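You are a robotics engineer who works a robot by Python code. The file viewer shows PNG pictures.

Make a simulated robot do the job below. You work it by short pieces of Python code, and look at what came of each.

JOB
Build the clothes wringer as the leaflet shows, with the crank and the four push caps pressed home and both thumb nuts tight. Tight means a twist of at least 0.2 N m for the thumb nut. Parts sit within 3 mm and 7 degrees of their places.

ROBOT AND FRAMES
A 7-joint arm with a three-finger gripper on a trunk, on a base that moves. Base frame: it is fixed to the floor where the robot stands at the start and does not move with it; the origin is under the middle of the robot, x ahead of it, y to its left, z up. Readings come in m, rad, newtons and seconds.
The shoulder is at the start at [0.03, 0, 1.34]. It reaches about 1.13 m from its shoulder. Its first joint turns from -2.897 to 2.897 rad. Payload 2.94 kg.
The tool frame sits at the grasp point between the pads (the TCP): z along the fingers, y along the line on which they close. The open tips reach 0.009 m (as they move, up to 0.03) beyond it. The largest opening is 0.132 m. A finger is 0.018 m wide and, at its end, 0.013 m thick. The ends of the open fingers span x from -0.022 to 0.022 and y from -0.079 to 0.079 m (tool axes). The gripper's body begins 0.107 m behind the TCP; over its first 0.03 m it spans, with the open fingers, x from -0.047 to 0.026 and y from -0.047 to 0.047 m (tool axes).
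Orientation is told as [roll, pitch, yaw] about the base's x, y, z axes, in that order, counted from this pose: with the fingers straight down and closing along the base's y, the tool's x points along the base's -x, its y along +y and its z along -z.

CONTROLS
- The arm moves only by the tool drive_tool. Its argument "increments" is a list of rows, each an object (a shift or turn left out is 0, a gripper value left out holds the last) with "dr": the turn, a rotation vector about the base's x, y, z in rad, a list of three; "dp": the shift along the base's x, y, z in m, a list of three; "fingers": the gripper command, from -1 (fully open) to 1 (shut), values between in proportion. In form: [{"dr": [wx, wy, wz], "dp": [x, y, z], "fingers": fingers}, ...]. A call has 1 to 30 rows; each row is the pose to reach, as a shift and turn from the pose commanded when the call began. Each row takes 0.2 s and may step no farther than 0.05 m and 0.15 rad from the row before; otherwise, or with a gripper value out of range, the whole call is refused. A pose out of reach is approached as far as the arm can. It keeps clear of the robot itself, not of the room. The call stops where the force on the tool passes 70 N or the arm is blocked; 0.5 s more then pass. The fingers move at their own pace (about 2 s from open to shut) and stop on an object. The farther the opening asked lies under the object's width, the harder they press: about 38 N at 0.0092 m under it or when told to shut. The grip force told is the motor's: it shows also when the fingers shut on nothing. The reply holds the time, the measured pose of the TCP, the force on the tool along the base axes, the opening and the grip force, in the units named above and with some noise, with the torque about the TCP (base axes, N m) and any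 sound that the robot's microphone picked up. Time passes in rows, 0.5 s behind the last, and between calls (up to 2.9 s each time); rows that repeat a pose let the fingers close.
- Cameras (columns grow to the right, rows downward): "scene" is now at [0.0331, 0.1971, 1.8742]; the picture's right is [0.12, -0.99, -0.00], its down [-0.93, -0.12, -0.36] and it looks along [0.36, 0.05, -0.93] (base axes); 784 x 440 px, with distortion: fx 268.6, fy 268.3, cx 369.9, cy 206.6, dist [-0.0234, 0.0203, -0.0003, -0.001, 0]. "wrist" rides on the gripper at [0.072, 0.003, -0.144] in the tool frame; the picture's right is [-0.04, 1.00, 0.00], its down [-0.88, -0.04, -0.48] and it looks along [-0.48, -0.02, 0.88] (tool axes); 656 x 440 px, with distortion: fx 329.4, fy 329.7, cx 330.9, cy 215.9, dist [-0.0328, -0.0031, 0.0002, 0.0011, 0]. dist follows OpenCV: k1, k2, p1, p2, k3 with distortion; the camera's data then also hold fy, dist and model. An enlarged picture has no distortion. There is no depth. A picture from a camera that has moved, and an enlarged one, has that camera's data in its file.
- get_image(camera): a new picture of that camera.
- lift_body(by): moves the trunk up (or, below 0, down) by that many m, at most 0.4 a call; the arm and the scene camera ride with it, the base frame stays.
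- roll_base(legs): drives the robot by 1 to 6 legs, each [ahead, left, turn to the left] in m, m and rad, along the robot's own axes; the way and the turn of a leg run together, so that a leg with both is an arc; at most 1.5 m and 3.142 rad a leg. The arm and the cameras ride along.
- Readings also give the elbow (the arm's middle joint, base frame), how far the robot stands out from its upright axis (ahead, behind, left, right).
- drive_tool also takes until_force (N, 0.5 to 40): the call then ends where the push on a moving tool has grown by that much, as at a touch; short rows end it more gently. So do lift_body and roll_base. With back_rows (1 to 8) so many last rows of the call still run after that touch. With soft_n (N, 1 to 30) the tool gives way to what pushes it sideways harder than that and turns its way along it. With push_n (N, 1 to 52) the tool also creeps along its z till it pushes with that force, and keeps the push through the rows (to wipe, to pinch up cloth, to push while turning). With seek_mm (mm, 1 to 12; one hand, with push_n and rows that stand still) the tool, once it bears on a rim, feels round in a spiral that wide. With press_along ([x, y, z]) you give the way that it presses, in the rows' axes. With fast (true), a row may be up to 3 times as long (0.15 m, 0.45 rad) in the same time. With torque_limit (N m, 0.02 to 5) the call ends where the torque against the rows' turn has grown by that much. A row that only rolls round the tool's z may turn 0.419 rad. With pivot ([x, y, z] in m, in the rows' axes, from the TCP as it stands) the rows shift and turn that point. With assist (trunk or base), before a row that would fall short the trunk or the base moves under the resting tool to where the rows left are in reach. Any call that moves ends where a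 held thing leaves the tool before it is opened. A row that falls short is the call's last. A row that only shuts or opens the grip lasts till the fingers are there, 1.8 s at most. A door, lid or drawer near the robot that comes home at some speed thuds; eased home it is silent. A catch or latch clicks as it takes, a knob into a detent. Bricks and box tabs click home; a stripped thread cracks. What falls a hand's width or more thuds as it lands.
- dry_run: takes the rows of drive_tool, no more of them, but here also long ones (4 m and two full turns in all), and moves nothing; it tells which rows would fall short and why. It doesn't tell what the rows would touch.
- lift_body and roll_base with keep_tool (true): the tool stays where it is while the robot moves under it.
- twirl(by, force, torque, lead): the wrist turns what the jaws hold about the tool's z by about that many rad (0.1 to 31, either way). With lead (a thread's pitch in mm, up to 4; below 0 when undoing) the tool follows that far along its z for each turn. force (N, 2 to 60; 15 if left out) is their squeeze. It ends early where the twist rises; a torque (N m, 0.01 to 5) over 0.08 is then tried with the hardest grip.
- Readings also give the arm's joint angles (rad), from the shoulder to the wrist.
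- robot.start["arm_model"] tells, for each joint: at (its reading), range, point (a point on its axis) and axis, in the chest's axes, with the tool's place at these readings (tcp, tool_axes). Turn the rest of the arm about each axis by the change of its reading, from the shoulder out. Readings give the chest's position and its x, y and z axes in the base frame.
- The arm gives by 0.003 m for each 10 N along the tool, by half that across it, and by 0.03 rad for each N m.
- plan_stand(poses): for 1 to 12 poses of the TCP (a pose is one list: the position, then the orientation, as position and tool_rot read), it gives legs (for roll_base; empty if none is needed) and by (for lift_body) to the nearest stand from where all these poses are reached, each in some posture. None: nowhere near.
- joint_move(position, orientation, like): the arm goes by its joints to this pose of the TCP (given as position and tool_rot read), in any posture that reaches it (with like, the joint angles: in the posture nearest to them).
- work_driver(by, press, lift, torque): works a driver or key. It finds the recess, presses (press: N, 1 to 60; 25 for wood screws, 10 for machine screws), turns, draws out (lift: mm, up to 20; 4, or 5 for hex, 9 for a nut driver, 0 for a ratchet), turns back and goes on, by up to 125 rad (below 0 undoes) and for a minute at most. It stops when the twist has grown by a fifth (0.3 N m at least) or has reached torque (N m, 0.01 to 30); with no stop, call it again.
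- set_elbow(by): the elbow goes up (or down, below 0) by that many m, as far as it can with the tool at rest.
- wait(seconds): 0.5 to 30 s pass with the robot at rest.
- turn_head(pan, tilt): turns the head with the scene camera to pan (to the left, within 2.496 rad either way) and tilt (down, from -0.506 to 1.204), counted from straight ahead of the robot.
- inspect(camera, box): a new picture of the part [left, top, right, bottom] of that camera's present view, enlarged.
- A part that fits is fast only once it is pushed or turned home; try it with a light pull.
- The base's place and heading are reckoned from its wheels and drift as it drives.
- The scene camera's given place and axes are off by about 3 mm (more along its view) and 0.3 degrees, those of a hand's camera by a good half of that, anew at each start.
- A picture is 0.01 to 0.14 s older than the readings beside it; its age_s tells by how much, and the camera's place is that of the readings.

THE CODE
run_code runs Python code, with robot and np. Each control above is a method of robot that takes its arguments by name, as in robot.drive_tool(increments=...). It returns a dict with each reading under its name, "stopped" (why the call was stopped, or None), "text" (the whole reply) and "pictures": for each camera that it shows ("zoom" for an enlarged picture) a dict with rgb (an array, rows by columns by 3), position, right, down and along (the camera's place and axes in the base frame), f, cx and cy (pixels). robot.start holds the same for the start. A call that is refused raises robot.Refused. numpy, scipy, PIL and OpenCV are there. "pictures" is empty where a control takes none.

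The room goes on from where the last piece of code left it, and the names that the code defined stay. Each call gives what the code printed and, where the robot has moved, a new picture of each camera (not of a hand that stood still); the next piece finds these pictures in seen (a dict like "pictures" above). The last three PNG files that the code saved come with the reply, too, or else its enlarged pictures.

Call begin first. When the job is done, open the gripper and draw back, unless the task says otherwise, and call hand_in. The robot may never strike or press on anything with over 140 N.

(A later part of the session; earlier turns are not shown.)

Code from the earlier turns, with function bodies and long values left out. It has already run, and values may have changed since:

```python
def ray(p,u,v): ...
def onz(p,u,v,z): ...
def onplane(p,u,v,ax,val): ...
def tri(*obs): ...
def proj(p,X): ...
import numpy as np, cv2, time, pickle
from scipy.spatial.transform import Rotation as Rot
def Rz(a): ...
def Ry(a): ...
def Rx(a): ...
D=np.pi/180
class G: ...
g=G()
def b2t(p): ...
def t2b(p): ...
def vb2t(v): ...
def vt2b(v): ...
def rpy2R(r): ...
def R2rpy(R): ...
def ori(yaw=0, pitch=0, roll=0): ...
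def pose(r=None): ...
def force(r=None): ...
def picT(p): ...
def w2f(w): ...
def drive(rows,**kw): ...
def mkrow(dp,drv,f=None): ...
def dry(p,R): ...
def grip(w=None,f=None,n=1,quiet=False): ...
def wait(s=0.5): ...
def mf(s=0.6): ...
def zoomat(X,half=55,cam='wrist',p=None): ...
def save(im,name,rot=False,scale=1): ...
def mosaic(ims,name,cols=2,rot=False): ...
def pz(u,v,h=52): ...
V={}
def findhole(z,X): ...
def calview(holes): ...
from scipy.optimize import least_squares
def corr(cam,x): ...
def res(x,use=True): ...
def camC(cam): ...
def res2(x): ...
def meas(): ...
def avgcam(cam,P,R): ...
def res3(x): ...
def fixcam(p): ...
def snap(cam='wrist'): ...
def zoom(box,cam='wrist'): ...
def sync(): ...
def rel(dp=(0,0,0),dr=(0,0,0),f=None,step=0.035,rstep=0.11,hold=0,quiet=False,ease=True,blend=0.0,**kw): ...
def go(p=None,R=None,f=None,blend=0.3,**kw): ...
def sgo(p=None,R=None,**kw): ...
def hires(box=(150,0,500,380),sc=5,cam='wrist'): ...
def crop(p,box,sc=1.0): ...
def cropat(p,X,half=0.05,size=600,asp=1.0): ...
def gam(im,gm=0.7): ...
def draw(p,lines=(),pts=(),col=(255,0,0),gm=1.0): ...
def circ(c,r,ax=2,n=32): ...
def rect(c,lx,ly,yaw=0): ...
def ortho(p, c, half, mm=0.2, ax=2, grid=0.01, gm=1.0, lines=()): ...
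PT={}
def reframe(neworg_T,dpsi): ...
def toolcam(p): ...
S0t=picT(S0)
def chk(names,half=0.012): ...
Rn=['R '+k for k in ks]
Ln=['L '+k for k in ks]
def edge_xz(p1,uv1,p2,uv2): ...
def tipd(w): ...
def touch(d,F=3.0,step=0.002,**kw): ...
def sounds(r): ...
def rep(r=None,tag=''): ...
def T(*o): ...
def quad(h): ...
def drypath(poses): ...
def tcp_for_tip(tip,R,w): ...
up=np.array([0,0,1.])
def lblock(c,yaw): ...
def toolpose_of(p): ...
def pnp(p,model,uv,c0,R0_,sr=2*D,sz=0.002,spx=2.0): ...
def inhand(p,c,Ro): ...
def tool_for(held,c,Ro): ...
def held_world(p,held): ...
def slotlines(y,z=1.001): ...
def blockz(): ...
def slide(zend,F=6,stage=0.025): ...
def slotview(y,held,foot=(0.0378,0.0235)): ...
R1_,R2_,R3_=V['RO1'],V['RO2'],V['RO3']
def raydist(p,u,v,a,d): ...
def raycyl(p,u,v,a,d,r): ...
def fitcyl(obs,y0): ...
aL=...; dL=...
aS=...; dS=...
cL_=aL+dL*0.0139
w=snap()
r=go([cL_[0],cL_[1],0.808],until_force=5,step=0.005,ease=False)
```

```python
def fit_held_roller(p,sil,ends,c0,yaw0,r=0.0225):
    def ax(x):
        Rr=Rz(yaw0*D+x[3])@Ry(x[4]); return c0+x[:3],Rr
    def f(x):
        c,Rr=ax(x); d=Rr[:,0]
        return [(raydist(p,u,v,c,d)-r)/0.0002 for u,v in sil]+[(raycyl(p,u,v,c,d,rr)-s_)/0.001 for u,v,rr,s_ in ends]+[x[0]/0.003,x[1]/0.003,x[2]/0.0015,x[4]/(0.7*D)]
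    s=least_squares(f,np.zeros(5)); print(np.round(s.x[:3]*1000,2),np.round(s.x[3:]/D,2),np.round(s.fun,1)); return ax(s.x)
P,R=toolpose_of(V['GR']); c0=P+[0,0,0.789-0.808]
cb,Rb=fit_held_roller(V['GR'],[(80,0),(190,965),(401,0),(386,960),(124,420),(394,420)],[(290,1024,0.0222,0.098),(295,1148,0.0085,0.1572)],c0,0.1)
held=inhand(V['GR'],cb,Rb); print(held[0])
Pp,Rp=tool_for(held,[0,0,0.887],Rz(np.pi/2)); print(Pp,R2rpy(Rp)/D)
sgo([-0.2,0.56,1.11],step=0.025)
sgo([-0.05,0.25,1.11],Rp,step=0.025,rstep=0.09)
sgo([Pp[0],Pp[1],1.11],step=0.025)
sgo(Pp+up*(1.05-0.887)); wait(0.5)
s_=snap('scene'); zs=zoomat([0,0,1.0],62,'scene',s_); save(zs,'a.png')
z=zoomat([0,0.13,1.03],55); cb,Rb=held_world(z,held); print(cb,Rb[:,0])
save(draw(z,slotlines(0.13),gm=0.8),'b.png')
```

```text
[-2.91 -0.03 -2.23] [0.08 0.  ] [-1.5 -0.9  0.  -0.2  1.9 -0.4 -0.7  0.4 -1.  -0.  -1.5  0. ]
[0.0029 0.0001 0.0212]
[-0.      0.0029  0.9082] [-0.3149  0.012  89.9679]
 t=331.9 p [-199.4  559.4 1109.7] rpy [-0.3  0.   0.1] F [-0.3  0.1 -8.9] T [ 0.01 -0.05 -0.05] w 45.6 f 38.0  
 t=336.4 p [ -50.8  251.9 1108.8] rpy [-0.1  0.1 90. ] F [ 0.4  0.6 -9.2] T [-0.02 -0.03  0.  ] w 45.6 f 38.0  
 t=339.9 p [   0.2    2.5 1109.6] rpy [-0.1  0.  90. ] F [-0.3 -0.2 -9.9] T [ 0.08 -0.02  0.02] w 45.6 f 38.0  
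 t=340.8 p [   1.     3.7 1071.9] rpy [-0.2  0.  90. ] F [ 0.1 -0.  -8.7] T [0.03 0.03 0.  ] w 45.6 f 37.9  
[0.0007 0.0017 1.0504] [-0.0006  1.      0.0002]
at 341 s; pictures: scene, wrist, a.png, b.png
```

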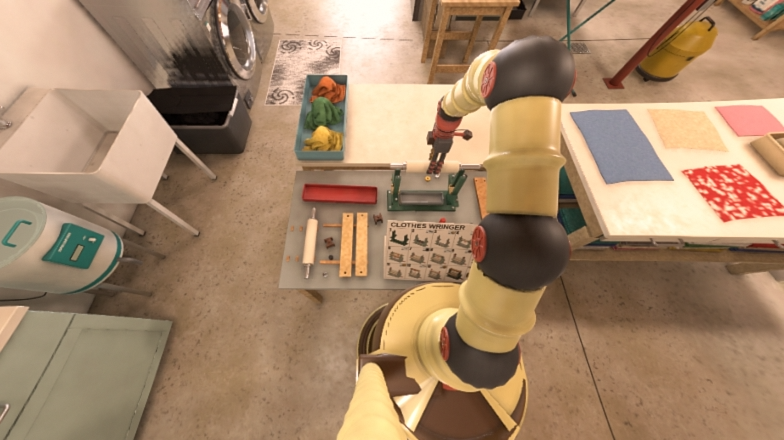

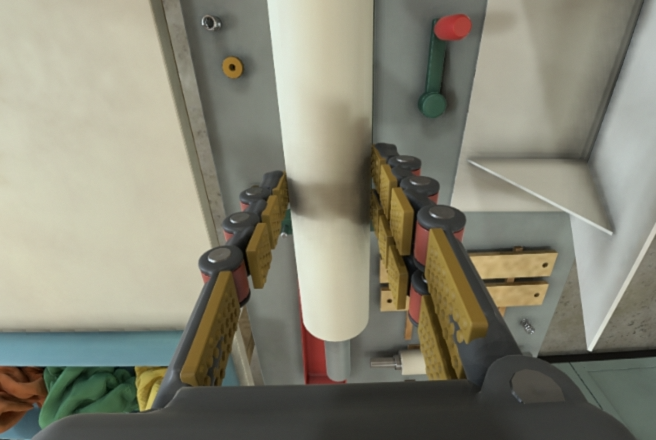

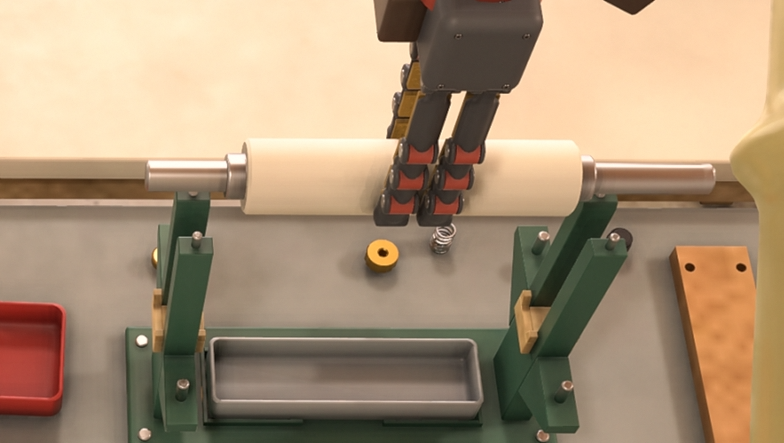

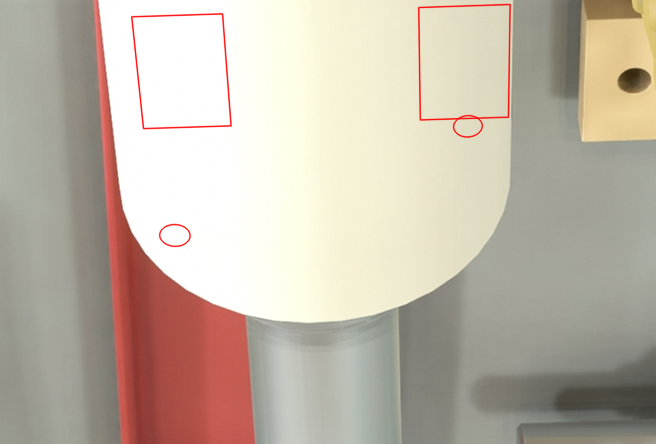

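```python
rel([-0.0003,-0.002,-0.03],step=0.01)
r=slide(0.905,F=6,stage=0.04)
wait(0.5)
s_=snap('scene'); zs=hires((385,165,470,215),8,'scene'); V['S1']=zs
zc=blockz(); print(zc)
a=zoomat([0,0.12,0.9],24,'scene',s_); b=zoomat([0,-0.12,0.9],24,'scene',s_)
def marks(z,y):
    s=np.sign(y)
    return draw(z,[circ([0,s*0.098,zc[2]],0.0225,1),circ([0,s*0.11,zc[2]],0.0135,1),circ([-0.06,y,0.892],0.003),rect([0,y,0.8862],0.0378,0.035)])
mosaic([marks(a,0.13),marks(b,-0.13)],'a.png')
```

```text
t=342.8 p [   0.8    1.1 1041.8] rpy [-0.1  0.1 90. ] F [ 0.3  0.4 -9.6] T [ 0.01 -0.02  0.01] w 45.6 f 37.8  
 t=345.2 p [   0.3    0.3 1003.2] rpy [-0.1  0.  90. ] F [-0.4 -0.2 -9.3] T [ 0.05 -0.03  0.02] w 45.6 f 37.7  
   part [  0.3  -2.6 982. ] [0.077, 0.679, 0.414, 1.494, 0.002, 0.546, -1.642]
 t=347.5 p [ -0.2  -0.1 961.5] rpy [-0.1  0.  90. ] F [-0.3  0.  -9.7] T [ 0.02  0.02 -0.01] w 45.6 f 38.0  
   part [ -0.3  -3.  940.3] [0.079, 0.747, 0.433, 1.454, 0.0, 0.497, -1.644]
 t=349.6 p [  0.6   1.4 926.7] rpy [-0.1  0.  90. ] F [-0.4 -0.1 -9.6] T [ 0.02 -0.01 -0.02] w 45.6 f 38.0  
   part [  0.5  -1.5 905.5] [0.077, 0.808, 0.445, 1.415, 0.0, 0.463, -1.642]
[-0.0005 -0.0022  0.9058]
at 350 s; pictures: scene, wrist, a.png
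```

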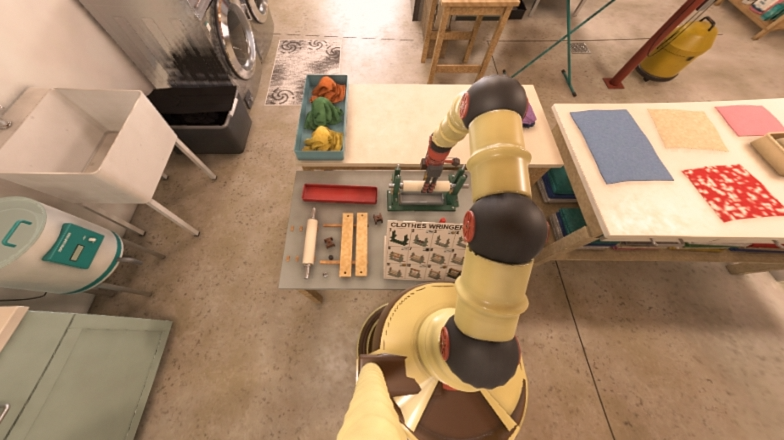

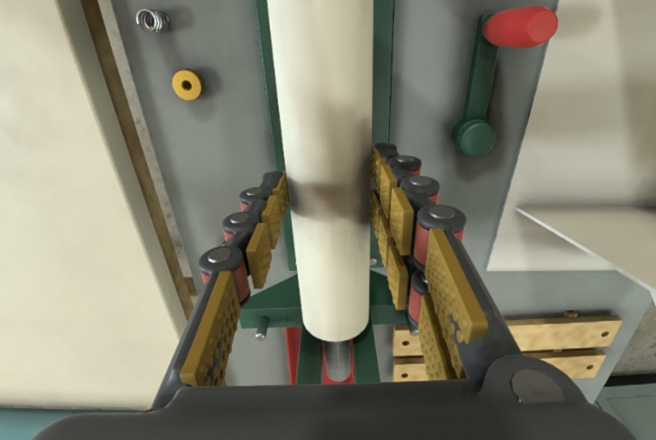

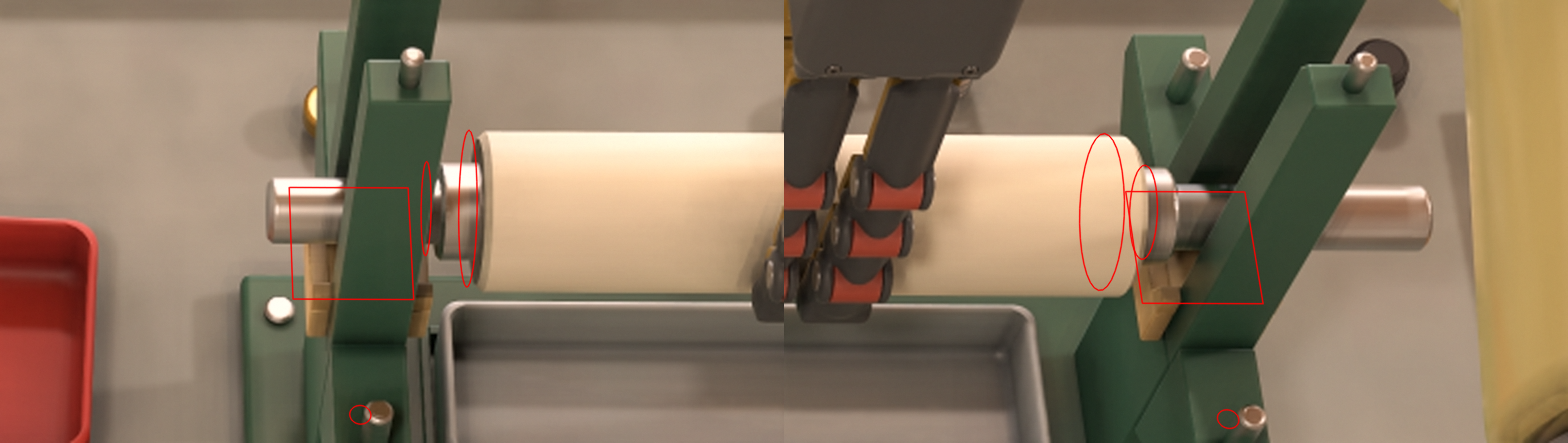

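```python
rel([0,-0.001,-0.010],step=0.004)
touch([0,0,-0.014],F=6,step=0.001); print(blockz(),mf(),force()[1])
```

```text
t=351.4 p [ -0.1   1.6 917.1] rpy [-0.1  0.  90. ] F [ 1.  -0.5 -9.4] T [ 0.03  0.04 -0.02] w 45.6 f 37.7  
 t=353.9 p [  0.4  -0.5 911.5] rpy [-0.1  0.1 90. ] F [-0.5 -0.4 -6.9] T [ 0.04 -0.01  0.  ] w 45.6 f 37.9 stopped in row 10: TOUCH 
[ 0.0004 -0.0035  0.8903] [-0.2323 -0.6938 -6.66  ] [ 0.0297 -0.0043 -0.02  ]
at 354 s; pictures: scene, wrist
```

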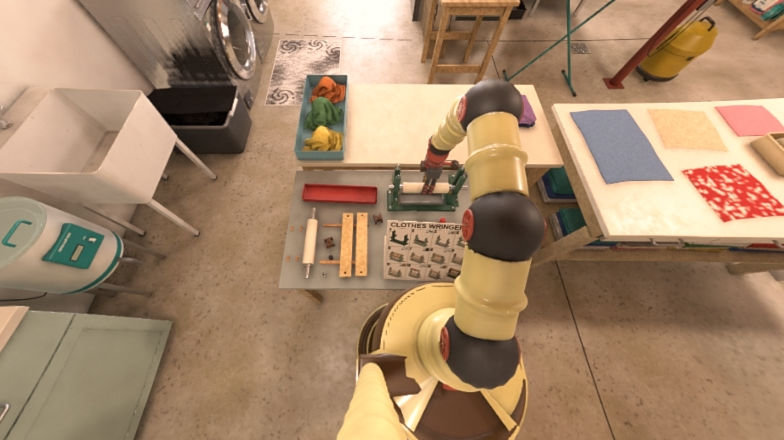

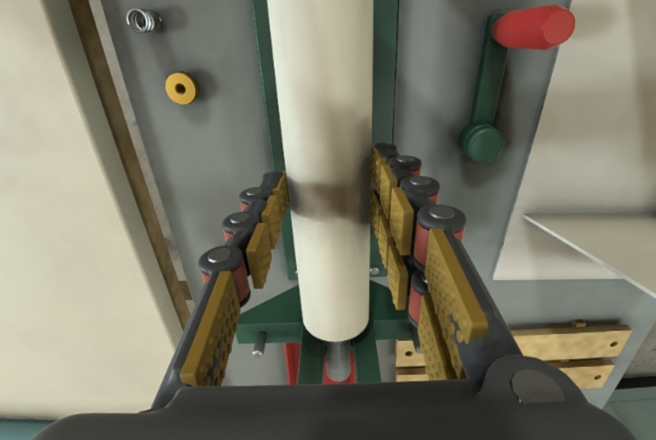

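```python
rel([0,0,-0.0015]); print(mf(),force()[1])
grip(0.066,n=2)
sgo(g.cmd[0]+0.04*up,step=0.012); sgo([0,0.0,1.08]); 
sgo([0,0.19,1.08],f=w2f(0.1)); wait(0.5)
a=zoomat([0,0.125,0.887],40); V['rl']=a
sgo([0,-0.07,1.08]); wait(0.5)
b=zoomat([0,-0.135,0.887],50); V['rr']=b
mosaic([ortho(a,[0,0.125,0.887],(0.05,0.035),mm=0.15,gm=0.8),ortho(b,[0,-0.14,0.887],(0.055,0.035),mm=0.15,gm=0.8)],'a.png')
```

```text
t=354.8 p [  0.4  -0.4 911.5] rpy [-0.2  0.1 90. ] F [ 0.8 -1.3 -4.5] T [-0.   -0.03 -0.02] w 45.6 f 37.8  
[ 1.4175 -0.9539 -5.01  ] [ 0.0112 -0.0623  0.01  ]
 t=357.4 p [ -1.6   0.2 911. ] rpy [-0.1  0.1 90.1] F [-0.8  0.4 -0.3] T [0.   0.02 0.03] w 66.1 f 0.1  mean force: [-0.15, 0.15, -2.21]
 t=359.0 p [ -0.7   1.5 949.7] rpy [-0.2  0.1 90.1] F [ 0.9 -0.3  0.6] T [ 0.02 -0.    0.01] w 66.1 f 0.1  
 t=360.7 p [  -0.2    1.5 1079.4] rpy [-0.2  0.1 90.1] F [-0.  -0.2 -0.2] T [-0.01  0.    0.  ] w 66.1 f 0.1  
 t=363.3 p [  -1.5  190.1 1080.4] rpy [-0.2 -0.1 90. ] F [0.3 0.4 0.7] T [-0.   -0.01  0.  ] w 100.0 f 0.1  
 t=367.0 p [   1.   -69.3 1079.6] rpy [-0.2 -0.1 90. ] F [-0.1  0.2  0. ] T [-0.   -0.03  0.  ] w 100.0 f 0.1
at 367 s; pictures: scene, wrist, a.png
```

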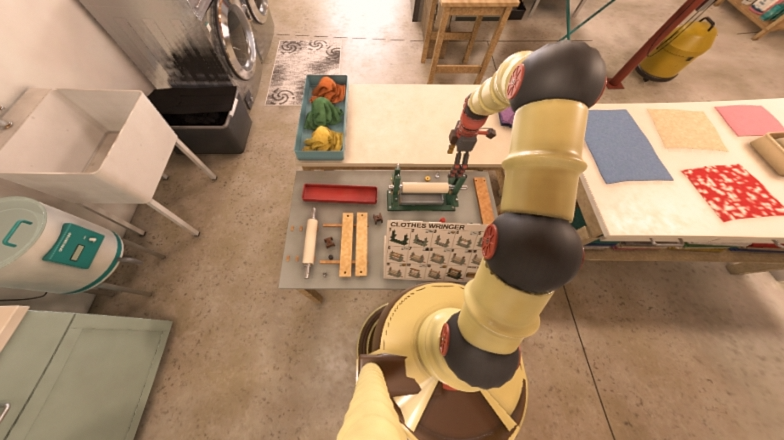

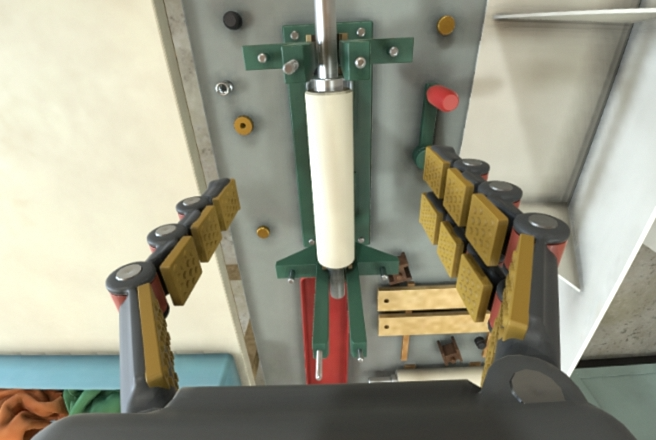

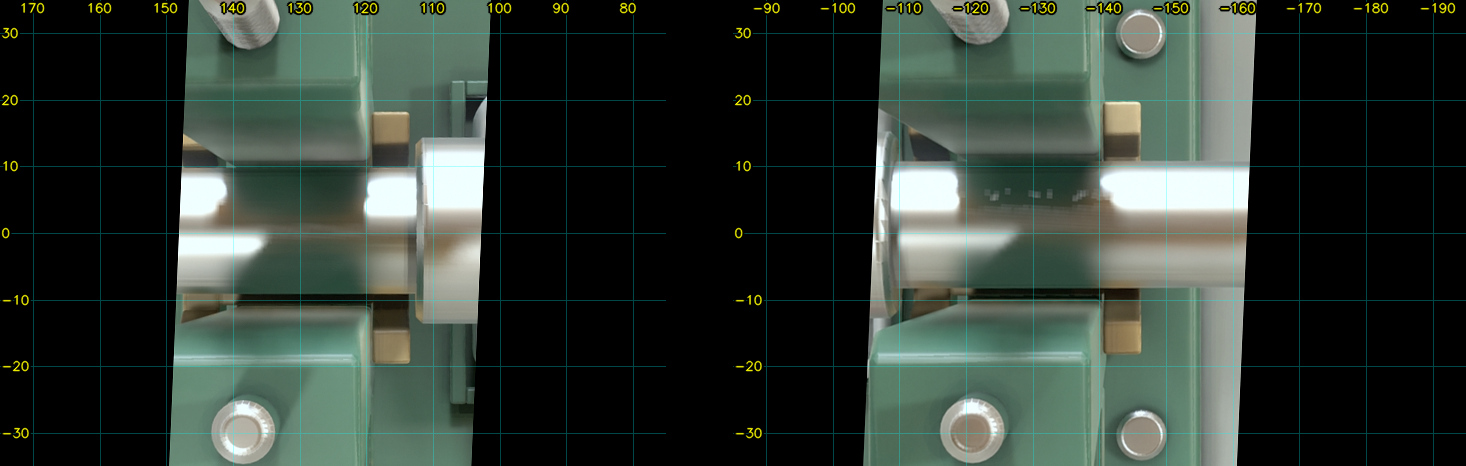

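```python
sgo([-0.125,-0.06,1.08],ori(-20,0),rstep=0.14)
sgo([-0.125,0.0,1.08],ori(-90,0),rstep=0.14,f=w2f(0.075))
sgo([-0.125,0.0,0.92],step=0.025); wait(0.5)
V['K1']=hires((265,40,405,270),5)
sgo([-0.125,0.07,0.92],step=0.025); wait(0.5)
V['K2']=hires((265,110,405,340),5)
mosaic([gam(V['K1']['rgb']),gam(V['K2']['rgb'])],'a.png')
Rk=Rx(90*D)@ori(-90,0); print(Rk)
def absp(p,R): return list(map(float,t2b(p)))+list(map(float,R2rpy(Rz(g.psi)@R)))
print(robot.plan_stand(poses=[absp([0,-0.195,0.888],Rk),absp([0,-0.27,0.888],Rk),absp([-0.131,0.012,0.80],ori(-90,0))])['text'])
```

```text
t=371.0 p [-124.6  -61.2 1080.2] rpy [  0.1  -0.1 -20.1] F [-0.7 -0.3  0.6] T [-0.   -0.03  0.01] w 100.0 f 0.0  
 t=373.7 p [-124.9    0.1 1080.9] rpy [ -0.1  -0.2 -90.1] F [-0.2 -0.1 -0.7] T [ 0.01 -0.02 -0.01] w 75.0 f 0.0  
 t=376.5 p [-125.6   -2.3  920.1] rpy [ -0.1  -0.1 -90. ] F [0.2 0.6 0.1] T [0. 0. 0.] w 75.0 f 0.1  
 t=378.6 p [-125.5   70.2  918.7] rpy [ -0.1  -0.2 -90. ] F [-0.5 -0.1  0. ] T [-0.   -0.01 -0.02] w 75.0 f 0.0  
[[-0.  1.  0.]
 [ 0.  0.  1.]
 [ 1.  0. -0.]]
code62:11: UserWarning: Gimbal lock detected. Setting third angle to zero since it is not possible to uniquely determine all angles.
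  print(robot.plan_stand(poses=[absp([0,-0.195,0.888],Rk),absp([0,-0.27,0.888],Rk),absp([-0.131,0.012,0.80],ori(-90,0))])['text'])
legs: [[0.0, -0.225, 0.0]]
by: -0.4
at 379 s; pictures: scene, wrist, a.png
```

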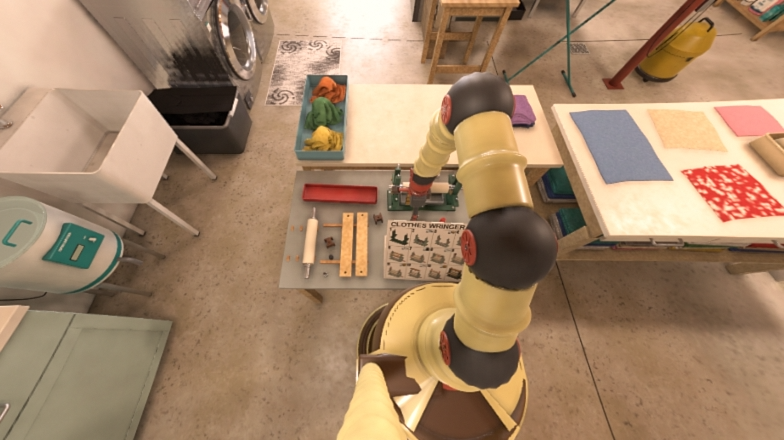

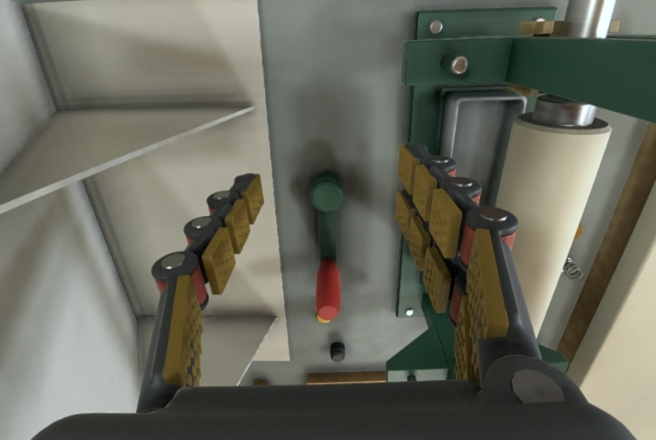

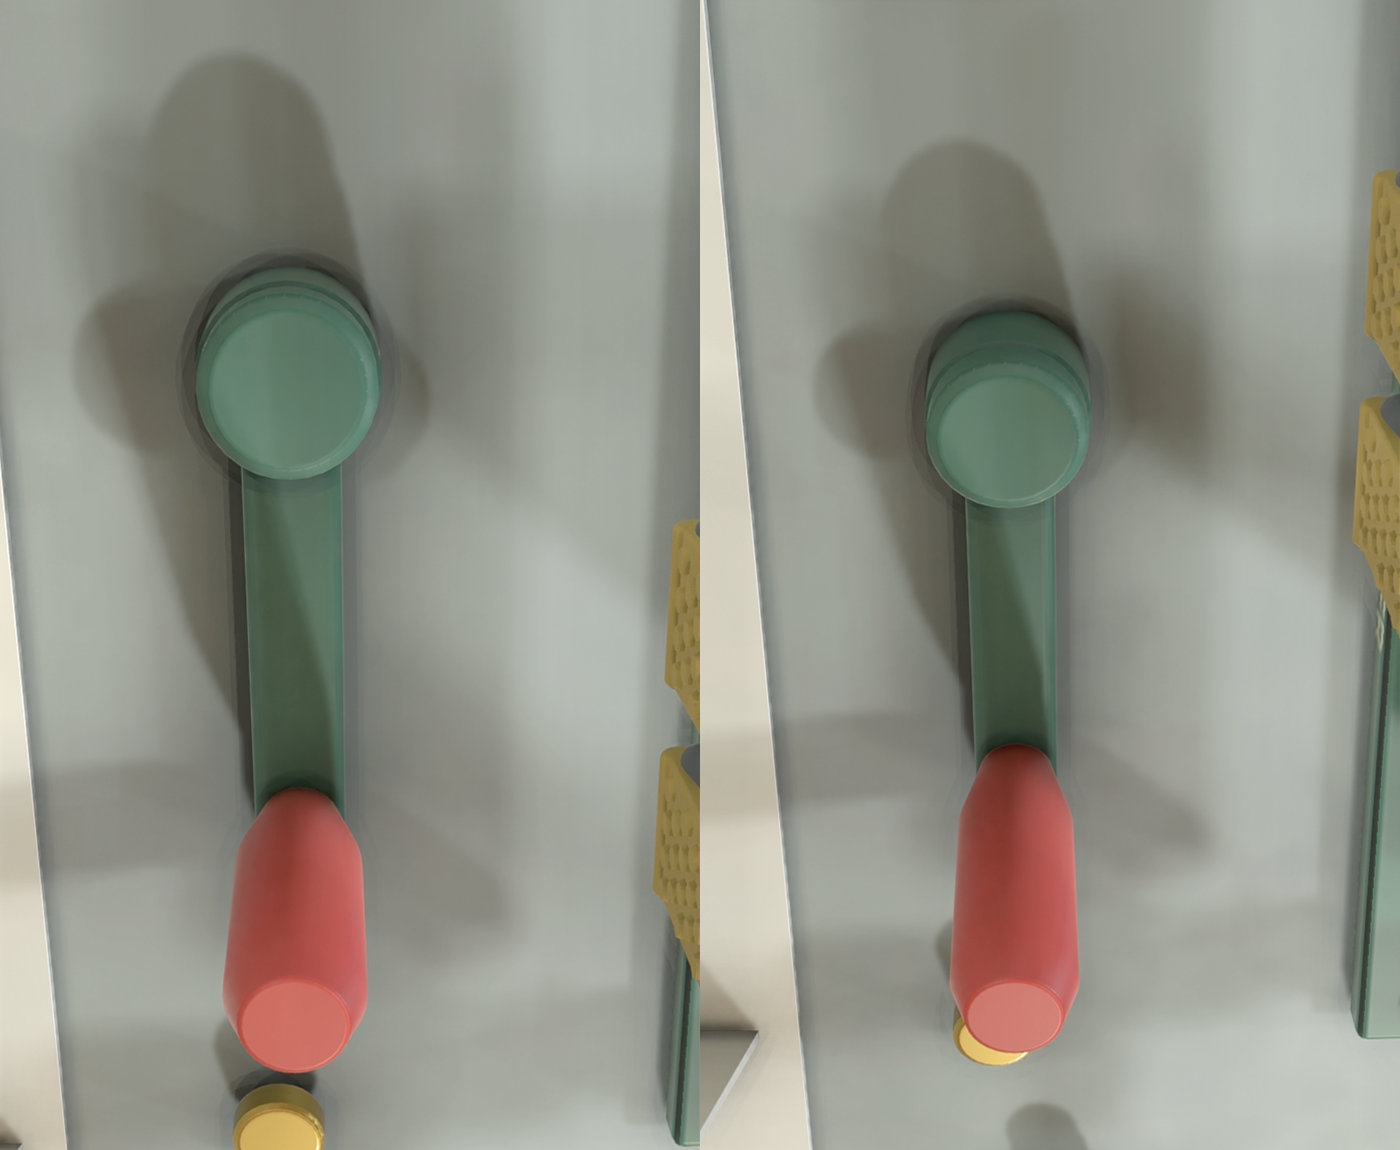

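```python
hub=T((V['K1'],288,388),(V['K2'],308,439)); hnd=T((V['K1'],295,1024),(V['K2'],315,1015))
print('hub dia',np.linalg.norm(onz(V['K1'],197,380,0.778)-onz(V['K1'],381,374,0.778)), 'dir',np.arctan2(*(hnd-hub)[[1,0]])/D, np.linalg.norm((hnd-hub)[:2]))
AM=robot.start['arm_model']; q0=np.array(AM['at']); AP=np.array(AM['point']); AX=np.array(AM['axis']); AX/=np.linalg.norm(AX,axis=1)[:,None]; QR=np.array(AM['range'])
def chest(r=None):
    r=r or g.last; return b2t(r['chest position']), Rz(-g.psi)@np.array(r['chest axes']).T
def fk(q,ch=None):
    cp,cR=ch or chest(); R=np.eye(3); t=np.zeros(3); pts=[]
    for i in range(7):
        pts.append(R@AP[i]+t)
        Ri=Rot.from_rotvec(AX[i]*(q[i]-q0[i])).as_matrix(); t=R@(AP[i]-Ri@AP[i])+t; R=R@Ri
    P=R@np.array(AM['tcp'])+t; Rt=R@np.array(AM['tool_axes']).T
    return cR@P+cp,cR@Rt,np.array(pts)@cR.T+cp
print(fk(g.last['joint angles'])[0],pose()[0])
def ik(P,R,qi,ch=None,q3=None):
    def f(q):
        p,Rr,_=fk(q,ch); return np.concatenate([(p-P)*100,Rot.from_matrix(Rr@R.T).as_rotvec()*20,(q-qi)*0.01,[0 if q3 is None else (q[2]-q3)*0.2]])
    s=least_squares(f,np.clip(qi,QR[:,0]+1e-3,QR[:,1]-1e-3),bounds=(QR[:,0],QR[:,1])); return s.x,np.linalg.norm(s.fun[:6])
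def segd(a,b,X):
    t=np.clip((X-a)@(b-a)/((b-a)@(b-a)),0,1); return np.linalg.norm(X-(a+t[:,None]*(b-a)),axis=1).min()
LEAF=np.array([[-0.24,y,1.035] for y in np.linspace(-0.245,0.195,45)])
def leafclear(pts): return min(segd(pts[i],pts[i+1],LEAF) for i in range(1,6))
cp,cR=chest(); print(cp)
for dx,dy in [(0,-0.2),(0,-0.3),(0,-0.4),(0,-0.5),(-0.03,-0.4)]:
  for dz in (0,-0.1,-0.2):
    ch=(cp+[dx,dy,dz],cR); o=[]
    for P_,R_,qi in [([0,-0.27,0.888],Rk,[0.3,0.8,0.4,1.2,-1.2,1.7,0.5]),([0,-0.19,0.888],Rk,[0.3,0.8,0.4,1.2,-1.2,1.7,0.5]),([-0.131,0.012,0.79],ori(-90,0),[-0.3,0.6,0.6,1.4,0,0.4,1.9])]:
        q,e=ik(np.array(P_),R_,np.array(qi),ch,0.4); o.append('e%.2f J6 %.2f clr %.3f'%(e,q[5],leafclear(fk(q,ch)[2])))
    print(dx,dy,dz,' | '.join(o))
```

```text
[-131.3   13.7  790.9] [0.28 0.28]
[-133.7  -72.6  847.6] [0.31 0.31]
hub dia 0.0313531846012003 dir -91.60275663289474 0.08636428842423598
[-0.1296  0.0698  0.9212] [-0.1256  0.0703  0.9187]
[-0.6426  0.045   1.3635]
0 -0.2 0 e0.30 J6 1.97 clr 0.154 | e0.00 J6 1.86 clr 0.150 | e0.00 J6 0.13 clr 0.109
0 -0.2 -0.1 e0.00 J6 1.93 clr 0.187 | e0.00 J6 1.81 clr 0.188 | e0.00 J6 0.21 clr 0.109
0 -0.2 -0.2 e0.00 J6 1.91 clr 0.198 | e0.00 J6 1.81 clr 0.189 | e0.00 J6 0.34 clr 0.109
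0 -0.3 0 e0.00 J6 1.83 clr 0.230 | e0.00 J6 1.73 clr 0.217 | e0.00 J6 0.22 clr 0.109
0 -0.3 -0.1 e0.00 J6 1.79 clr 0.258 | e0.00 J6 1.71 clr 0.234 | e0.00 J6 0.30 clr 0.109
0 -0.3 -0.2 e0.00 J6 1.79 clr 0.256 | e0.00 J6 1.71 clr 0.230 | e0.00 J6 0.42 clr 0.109
0 -0.4 0 e0.00 J6 1.71 clr 0.289 | e0.00 J6 1.64 clr 0.251 | e0.00 J6 0.36 clr 0.109
0 -0.4 -0.1 e0.00 J6 1.69 clr 0.302 | e0.00 J6 1.63 clr 0.260 | e0.00 J6 0.42 clr 0.109
0 -0.4 -0.2 e0.00 J6 1.70 clr 0.298 | e0.00 J6 1.64 clr 0.255 | e0.00 J6 0.53 clr 0.109
0 -0.5 0 e0.00 J6 1.63 clr 0.322 | e0.00 J6 1.57 clr 0.267 | e0.00 J6 0.53 clr 0.109
0 -0.5 -0.1 e0.00 J6 1.62 clr 0.328 | e0.00 J6 1.57 clr 0.273 | e0.00 J6 0.57 clr 0.109
0 -0.5 -0.2 e0.00 J6 1.62 clr 0.325 | e0.00 J6 1.57 clr 0.270 | e0.00 J6 0.67 clr 0.106
-0.03 -0.4 0 e0.00 J6 1.73 clr 0.265 | e0.00 J6 1.65 clr 0.230 | e0.00 J6 0.42 clr 0.109
-0.03 -0.4 -0.1 e0.00 J6 1.71 clr 0.285 | e0.00 J6 1.64 clr 0.245 | e0.00 J6 0.48 clr 0.109
-0.03 -0.4 -0.2 e0.00 J6 1.71 clr 0.283 | e0.00 J6 1.64 clr 0.242 | e0.00 J6 0.58 clr 0.107
at 379 s; pictures: none, as the robot has not moved
```

```python
print('legs',onz(S0t,412,262,0.0),onz(S0t,283,262,0.0))
Rg=ori(-91.6,0)
sgo([hub[0],hub[1],0.87],Rg,f=w2f(0.046)); sgo([hub[0],hub[1],0.83]); wait(0.5)
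z=zoomat(hub,60); save(draw(z,[circ(hub,0.0135)],gm=0.7),'a.png')
print(toolpose_of(z)[0])
```

```text
legs [-0.3776 -0.3243  0.    ] [-0.3606  0.5708  0.    ]
 t=380.5 p [-131.9   13.4  871.1] rpy [ -0.1  -0.1 -91.5] F [-0.2 -0.5  0.1] T [-0.02  0.03  0.  ] w 46.1 f 0.1  
 t=381.5 p [-131.    13.7  831.1] rpy [ -0.1  -0.1 -91.5] F [ 0.1 -0.2  0.4] T [-0.01 -0.03  0.01] w 46.1 f 0.1  
[-0.131   0.0144  0.8304]
at 382 s; pictures: scene, wrist, a.png
```

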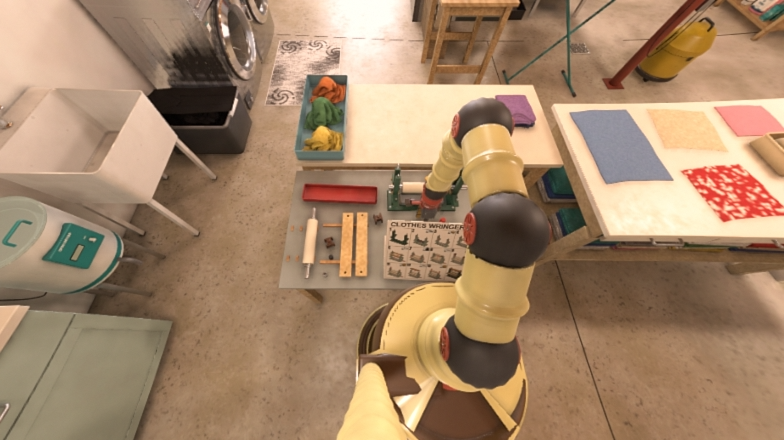

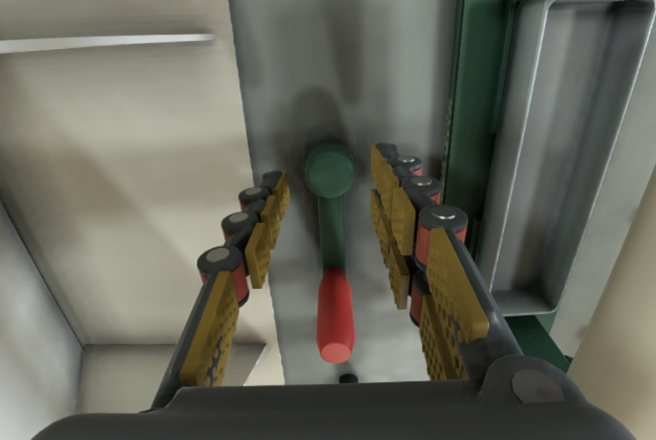

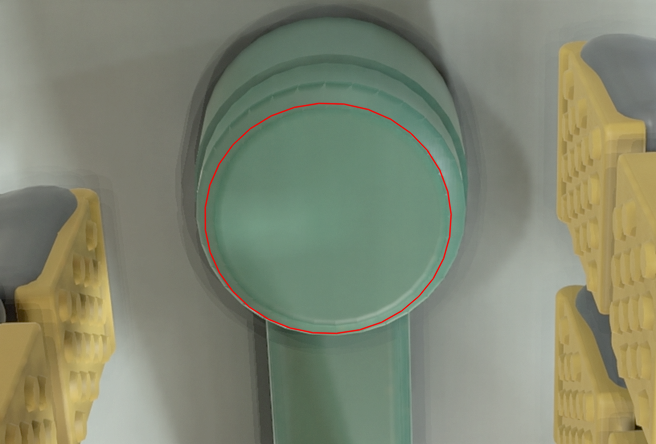

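```python
r=go([hub[0],hub[1]+0.0003,0.796],until_force=5,step=0.005,ease=False)
if not r['stopped']:
    grip(0.018,n=2); Pgr=g.cmd[0].copy(); print(pose()[0]-Pgr)
    sgo(g.cmd[0]+0.04*up,step=0.012); print(mf(),force()[1])
    V['GK']=hires((270,120,400,400),5); P,R=toolpose_of(V['GK'])
    c=P+[0,0,0.791-0.796]; h2=c+(hnd-hub)
    save(draw(V['GK'],[circ(c,0.0135),circ(h2,0.007),circ(c-0.031*up,0.0157)],gm=0.7),'a.png')
```

```text
t=383.9 p [-131.    13.1  794.9] rpy [  0.1  -0.1 -91.5] F [0.6 0.3 0.8] T [ 0.03  0.01 -0.02] w 46.1 f 0.1  
 t=385.3 p [-130.7   15.3  795.8] rpy [  0.   -0.1 -91.4] F [ 1.  -0.5 -0.1] T [-0.05  0.01  0.03] w 31.2 f 38.3  mean force: [-0.11, 0.53, 0.03]
[0.0005 0.0016 0.0001]
 t=386.8 p [-131.1   15.3  834. ] rpy [  0.1  -0.2 -91.5] F [-0.   0.5 -1.5] T [ 0.06 -0.02  0.  ] w 31.1 f 37.8  
[ 0.4297 -0.1029 -1.64  ] [ 0.0891 -0.013   0.02  ]
at 387 s; pictures: scene, wrist, a.png
```

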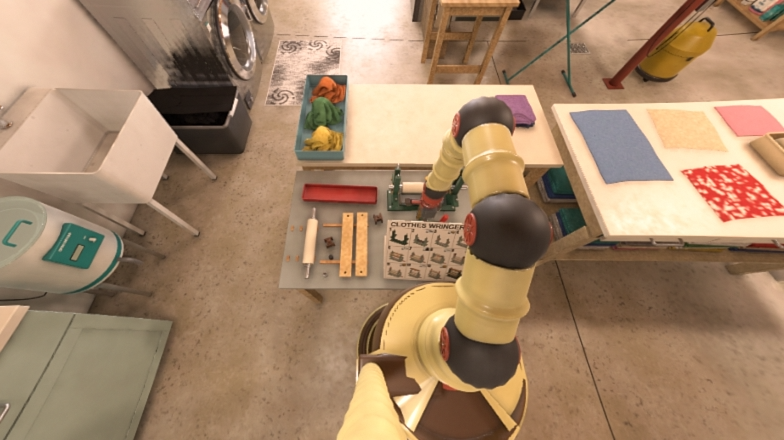

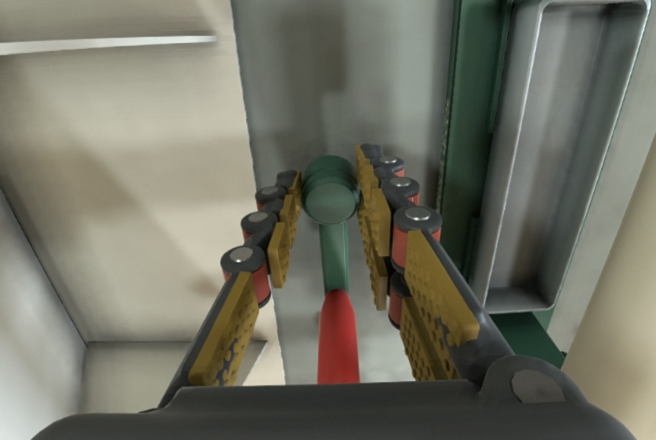

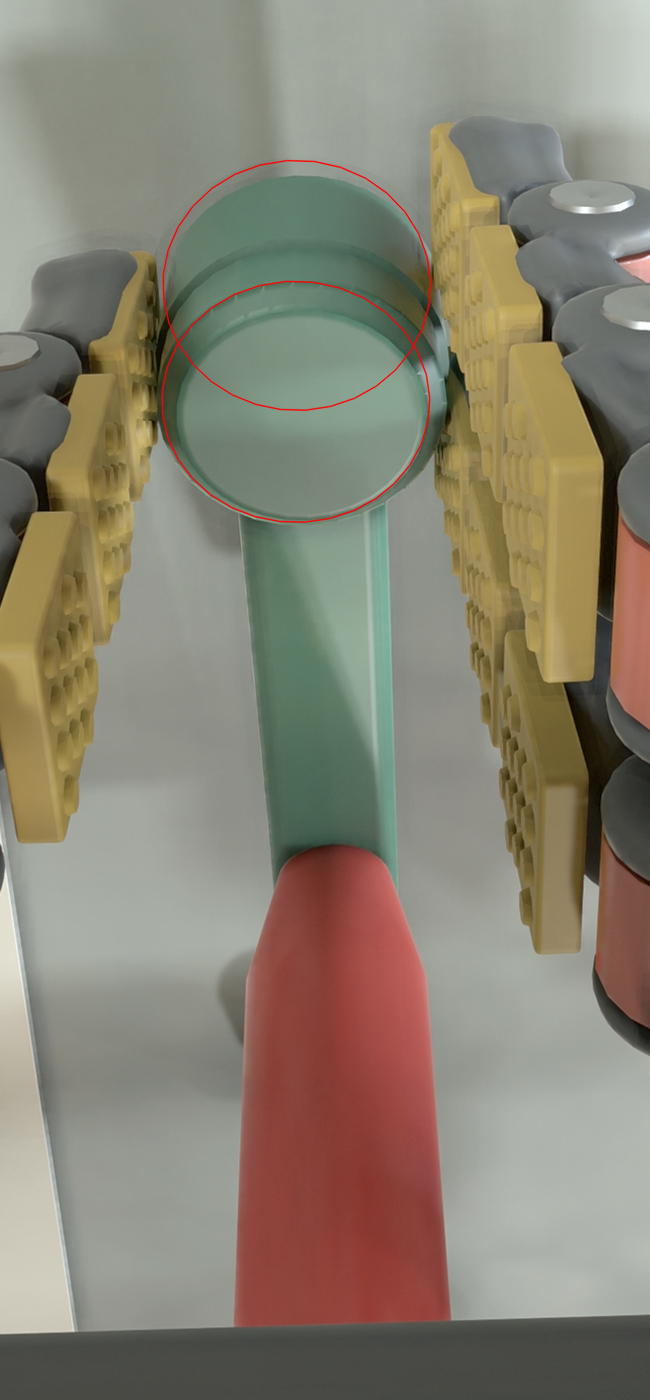

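```python
heldK=(np.array([-0.0012,0.0004,0.036]),None)
sgo([-0.125,0.015,1.15],step=0.03)
sgo([-0.05,0.1,1.15],ori(-90,0))
r=robot.roll_base(legs=[[-0.01,-0.265,0]]); g.last=r; rep(); sync(); print(r['robot x, y, heading'])
sgo([-0.075,-0.10,1.10],ori(-90,0)); wait(0.5)
w=snap(); save(draw(w,[],[PT[k] for k in Rn+Ln]),'a.png',scale=1.5)
```

```text
t=390.6 p [-124.9   15.3 1148.7] rpy [ -0.1   0.1 -91.4] F [ 0.4 -0.1 -1.5] T [0.08 0.02 0.  ] w 31.1 f 37.8  
 t=392.8 p [ -48.3   98.9 1150.6] rpy [  0.2  -0.1 -90.2] F [ 0.1 -0.  -1.6] T [ 0.1  -0.03  0.  ] w 31.1 f 38.2  
 t=394.9 p [ -58.5 -163.4 1150.4] rpy [  0.1  -0.1 -90.2] F [ 0.3 -0.1 -0.9] T [ 0.08 -0.04  0.02] w 31.1 f 38.1  
[0.084, 0.0089, 0.152]
 t=396.3 p [ -76.  -103.6 1099.8] rpy [  0.1   0.1 -90.1] F [ 0.7 -0.3 -1. ] T [0.09 0.02 0.  ] w 31.1 f 37.9
at 397 s; pictures: scene, wrist, a.png
```

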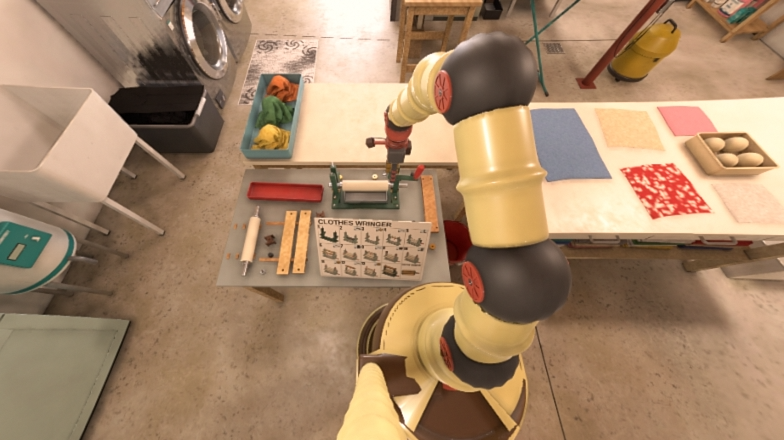

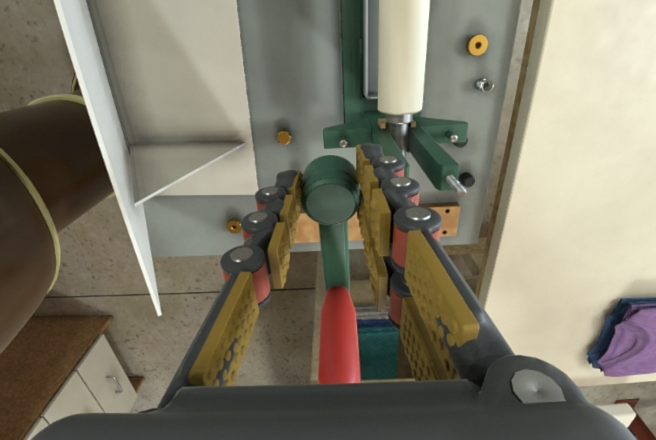

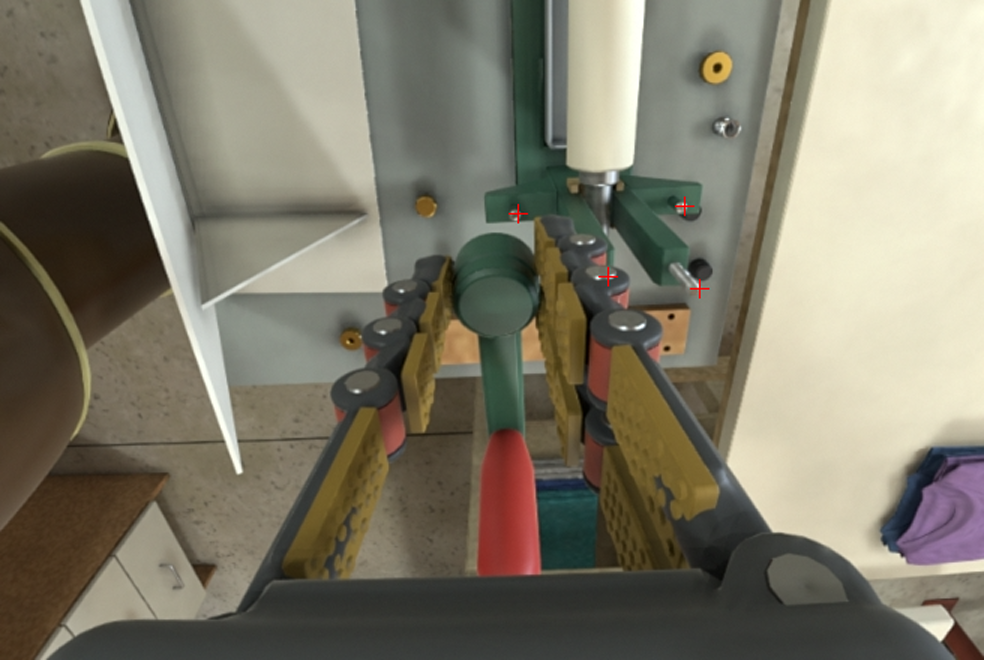

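```python
sgo([0.0,0.075,1.10]); wait(0.5); C2=chk(Ln)
sgo([0.0,-0.185,1.10]); wait(0.5); C1=chk(Rn)
jz=zoomat([0,-0.16,0.888],45)
mosaic([draw(c,[circ(PT[k],0.003)],[PT[k]]) for c,k in zip(C1+C2,Rn+Ln)],'a.png',cols=4)
```

```text
t=398.8 p [  -0.1   75.  1100.7] rpy [  0.1   0.  -90.1] F [-0.  -0.1 -1. ] T [0.08 0.01 0.  ] w 31.1 f 37.9  
 t=401.6 p [   0.  -186.8 1101.6] rpy [  0.1   0.1 -90.1] F [-0.5 -0.  -0.9] T [ 0.09 -0.03 -0.02] w 31.1 f 37.9
at 402 s; pictures: scene, wrist, a.png
```

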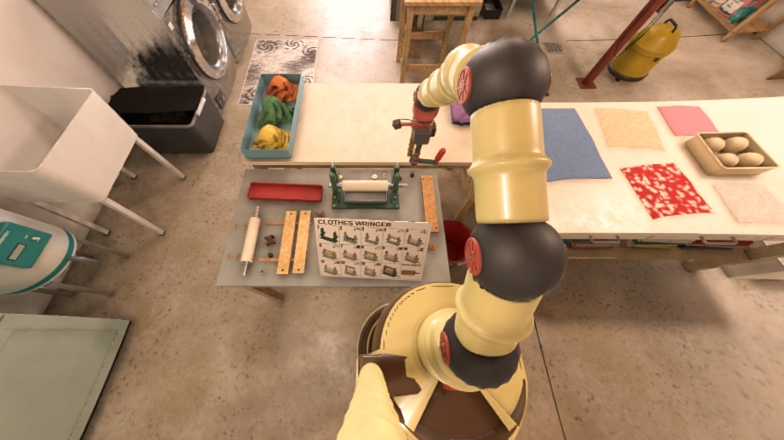

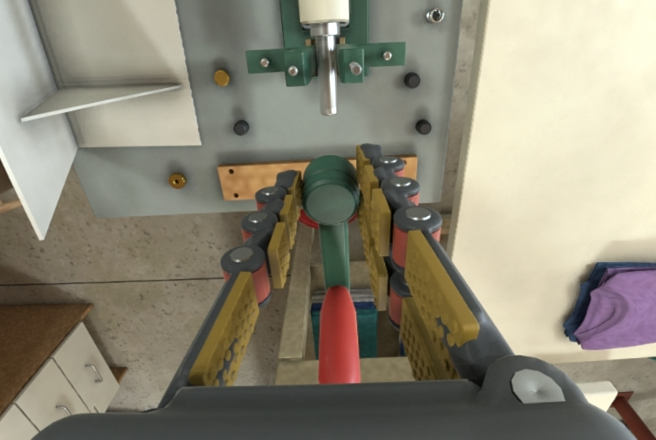

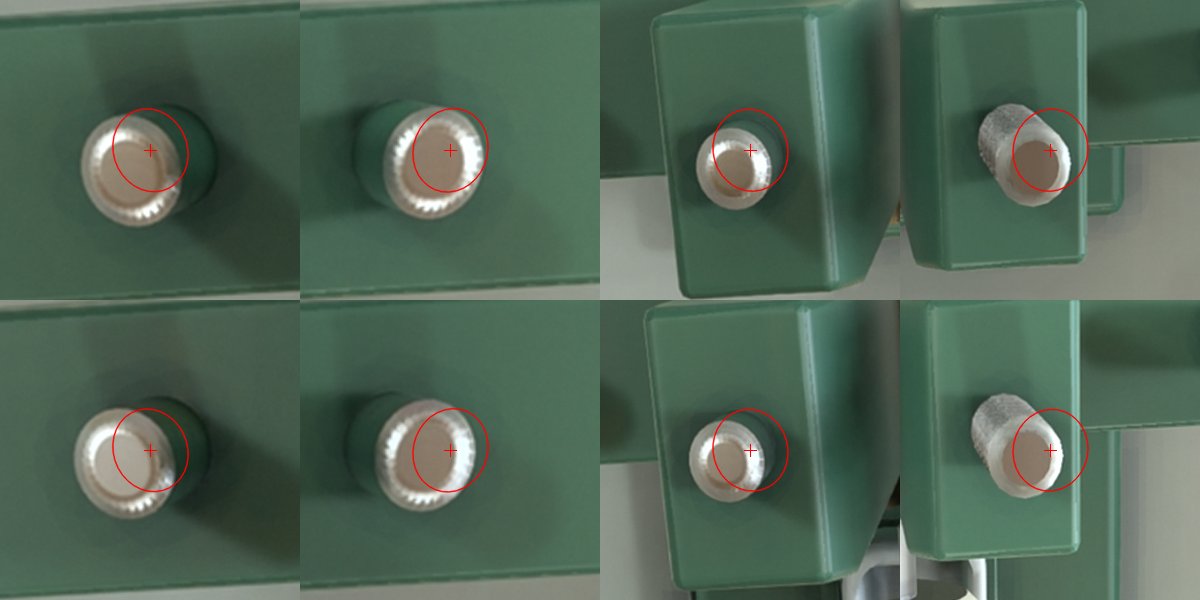

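```python
import warnings; warnings.filterwarnings('ignore')
def reloc(Cs,names,uvs):
    e=np.array([onz(c,u,v,PT[k][2])-PT[k] for c,k,(u,v) in zip(Cs,names,uvs)]); X=np.array([PT[k] for k in names])
    off=e.mean(0); dps=np.sum(X[:,0]*(e[:,1]-off[1])-X[:,1]*(e[:,0]-off[0]))/np.sum(X[:,:2]**2)*0.6
    print('off',off*1000,'dpsi',dps/D)
    g.org=t2b(off); g.psi+=dps; g.cmd=[Rz(-dps)@(g.cmd[0]-off),Rz(-dps)@g.cmd[1]]
reloc(C1+C2,Rn+Ln,[(127,170),(135,162),(133,169),(138,166),(121,163),(128,155),(127,162),(130,159)])
r=robot.lift_body(by=-0.06,keep_tool=True); g.last=r; rep()
Rm=Rx(45*D)@ori(-90,0)
print(drypath([([0,-0.27,1.05],Rm),([0,-0.275,0.95],Rk),([0,-0.275,0.888],Rk),([0,-0.19,0.888],Rk)]))
sgo([0,-0.27,1.05],Rm); sgo([0,-0.275,0.95],Rk); sgo([0,-0.265,0.889],Rk,step=0.02); wait(0.5)
print(g.last['joint angles'],leafclear(fk(g.last['joint angles'])[2]),mf(),force()[1])
```

```text
off [-1.6754 -0.8916  0.    ] dpsi 0.07754553703979514
 t=403.8 p [   1.  -185.3 1101.7] rpy [  0.1   0.1 -90.2] F [ 0.9 -0.6 -1.5] T [0.1  0.03 0.01] w 31.1 f 38.0  
every row is in reach
 t=406.8 p [   0.6 -271.6 1048.5] rpy [  0.1  45.2 -90.2] F [ 0.1  1.  -1.8] T [ 0.01 -0.01 -0.02] w 31.1 f 38.0  
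 t=409.3 p [  -1.8 -276.4  950.3] rpy [-133.4   89.8  136.7] F [ 0.7  0.1 -1.4] T [-0.02  0.02 -0.03] w 31.1 f 38.2  
 t=410.9 p [   0.3 -265.8  889.3] rpy [-122.2   89.8  148.1] F [-0.3  0.2 -0.9] T [-0.02  0.01  0.  ] w 31.1 f 38.0  
[0.469, 1.552, 0.307, 0.67, 1.178, 1.833, 0.555] 0.2361630259088143 [ 0.2267  0.0981 -1.56  ] [-0.0268  0.0241  0.01  ]
at 412 s; pictures: scene, wrist
```

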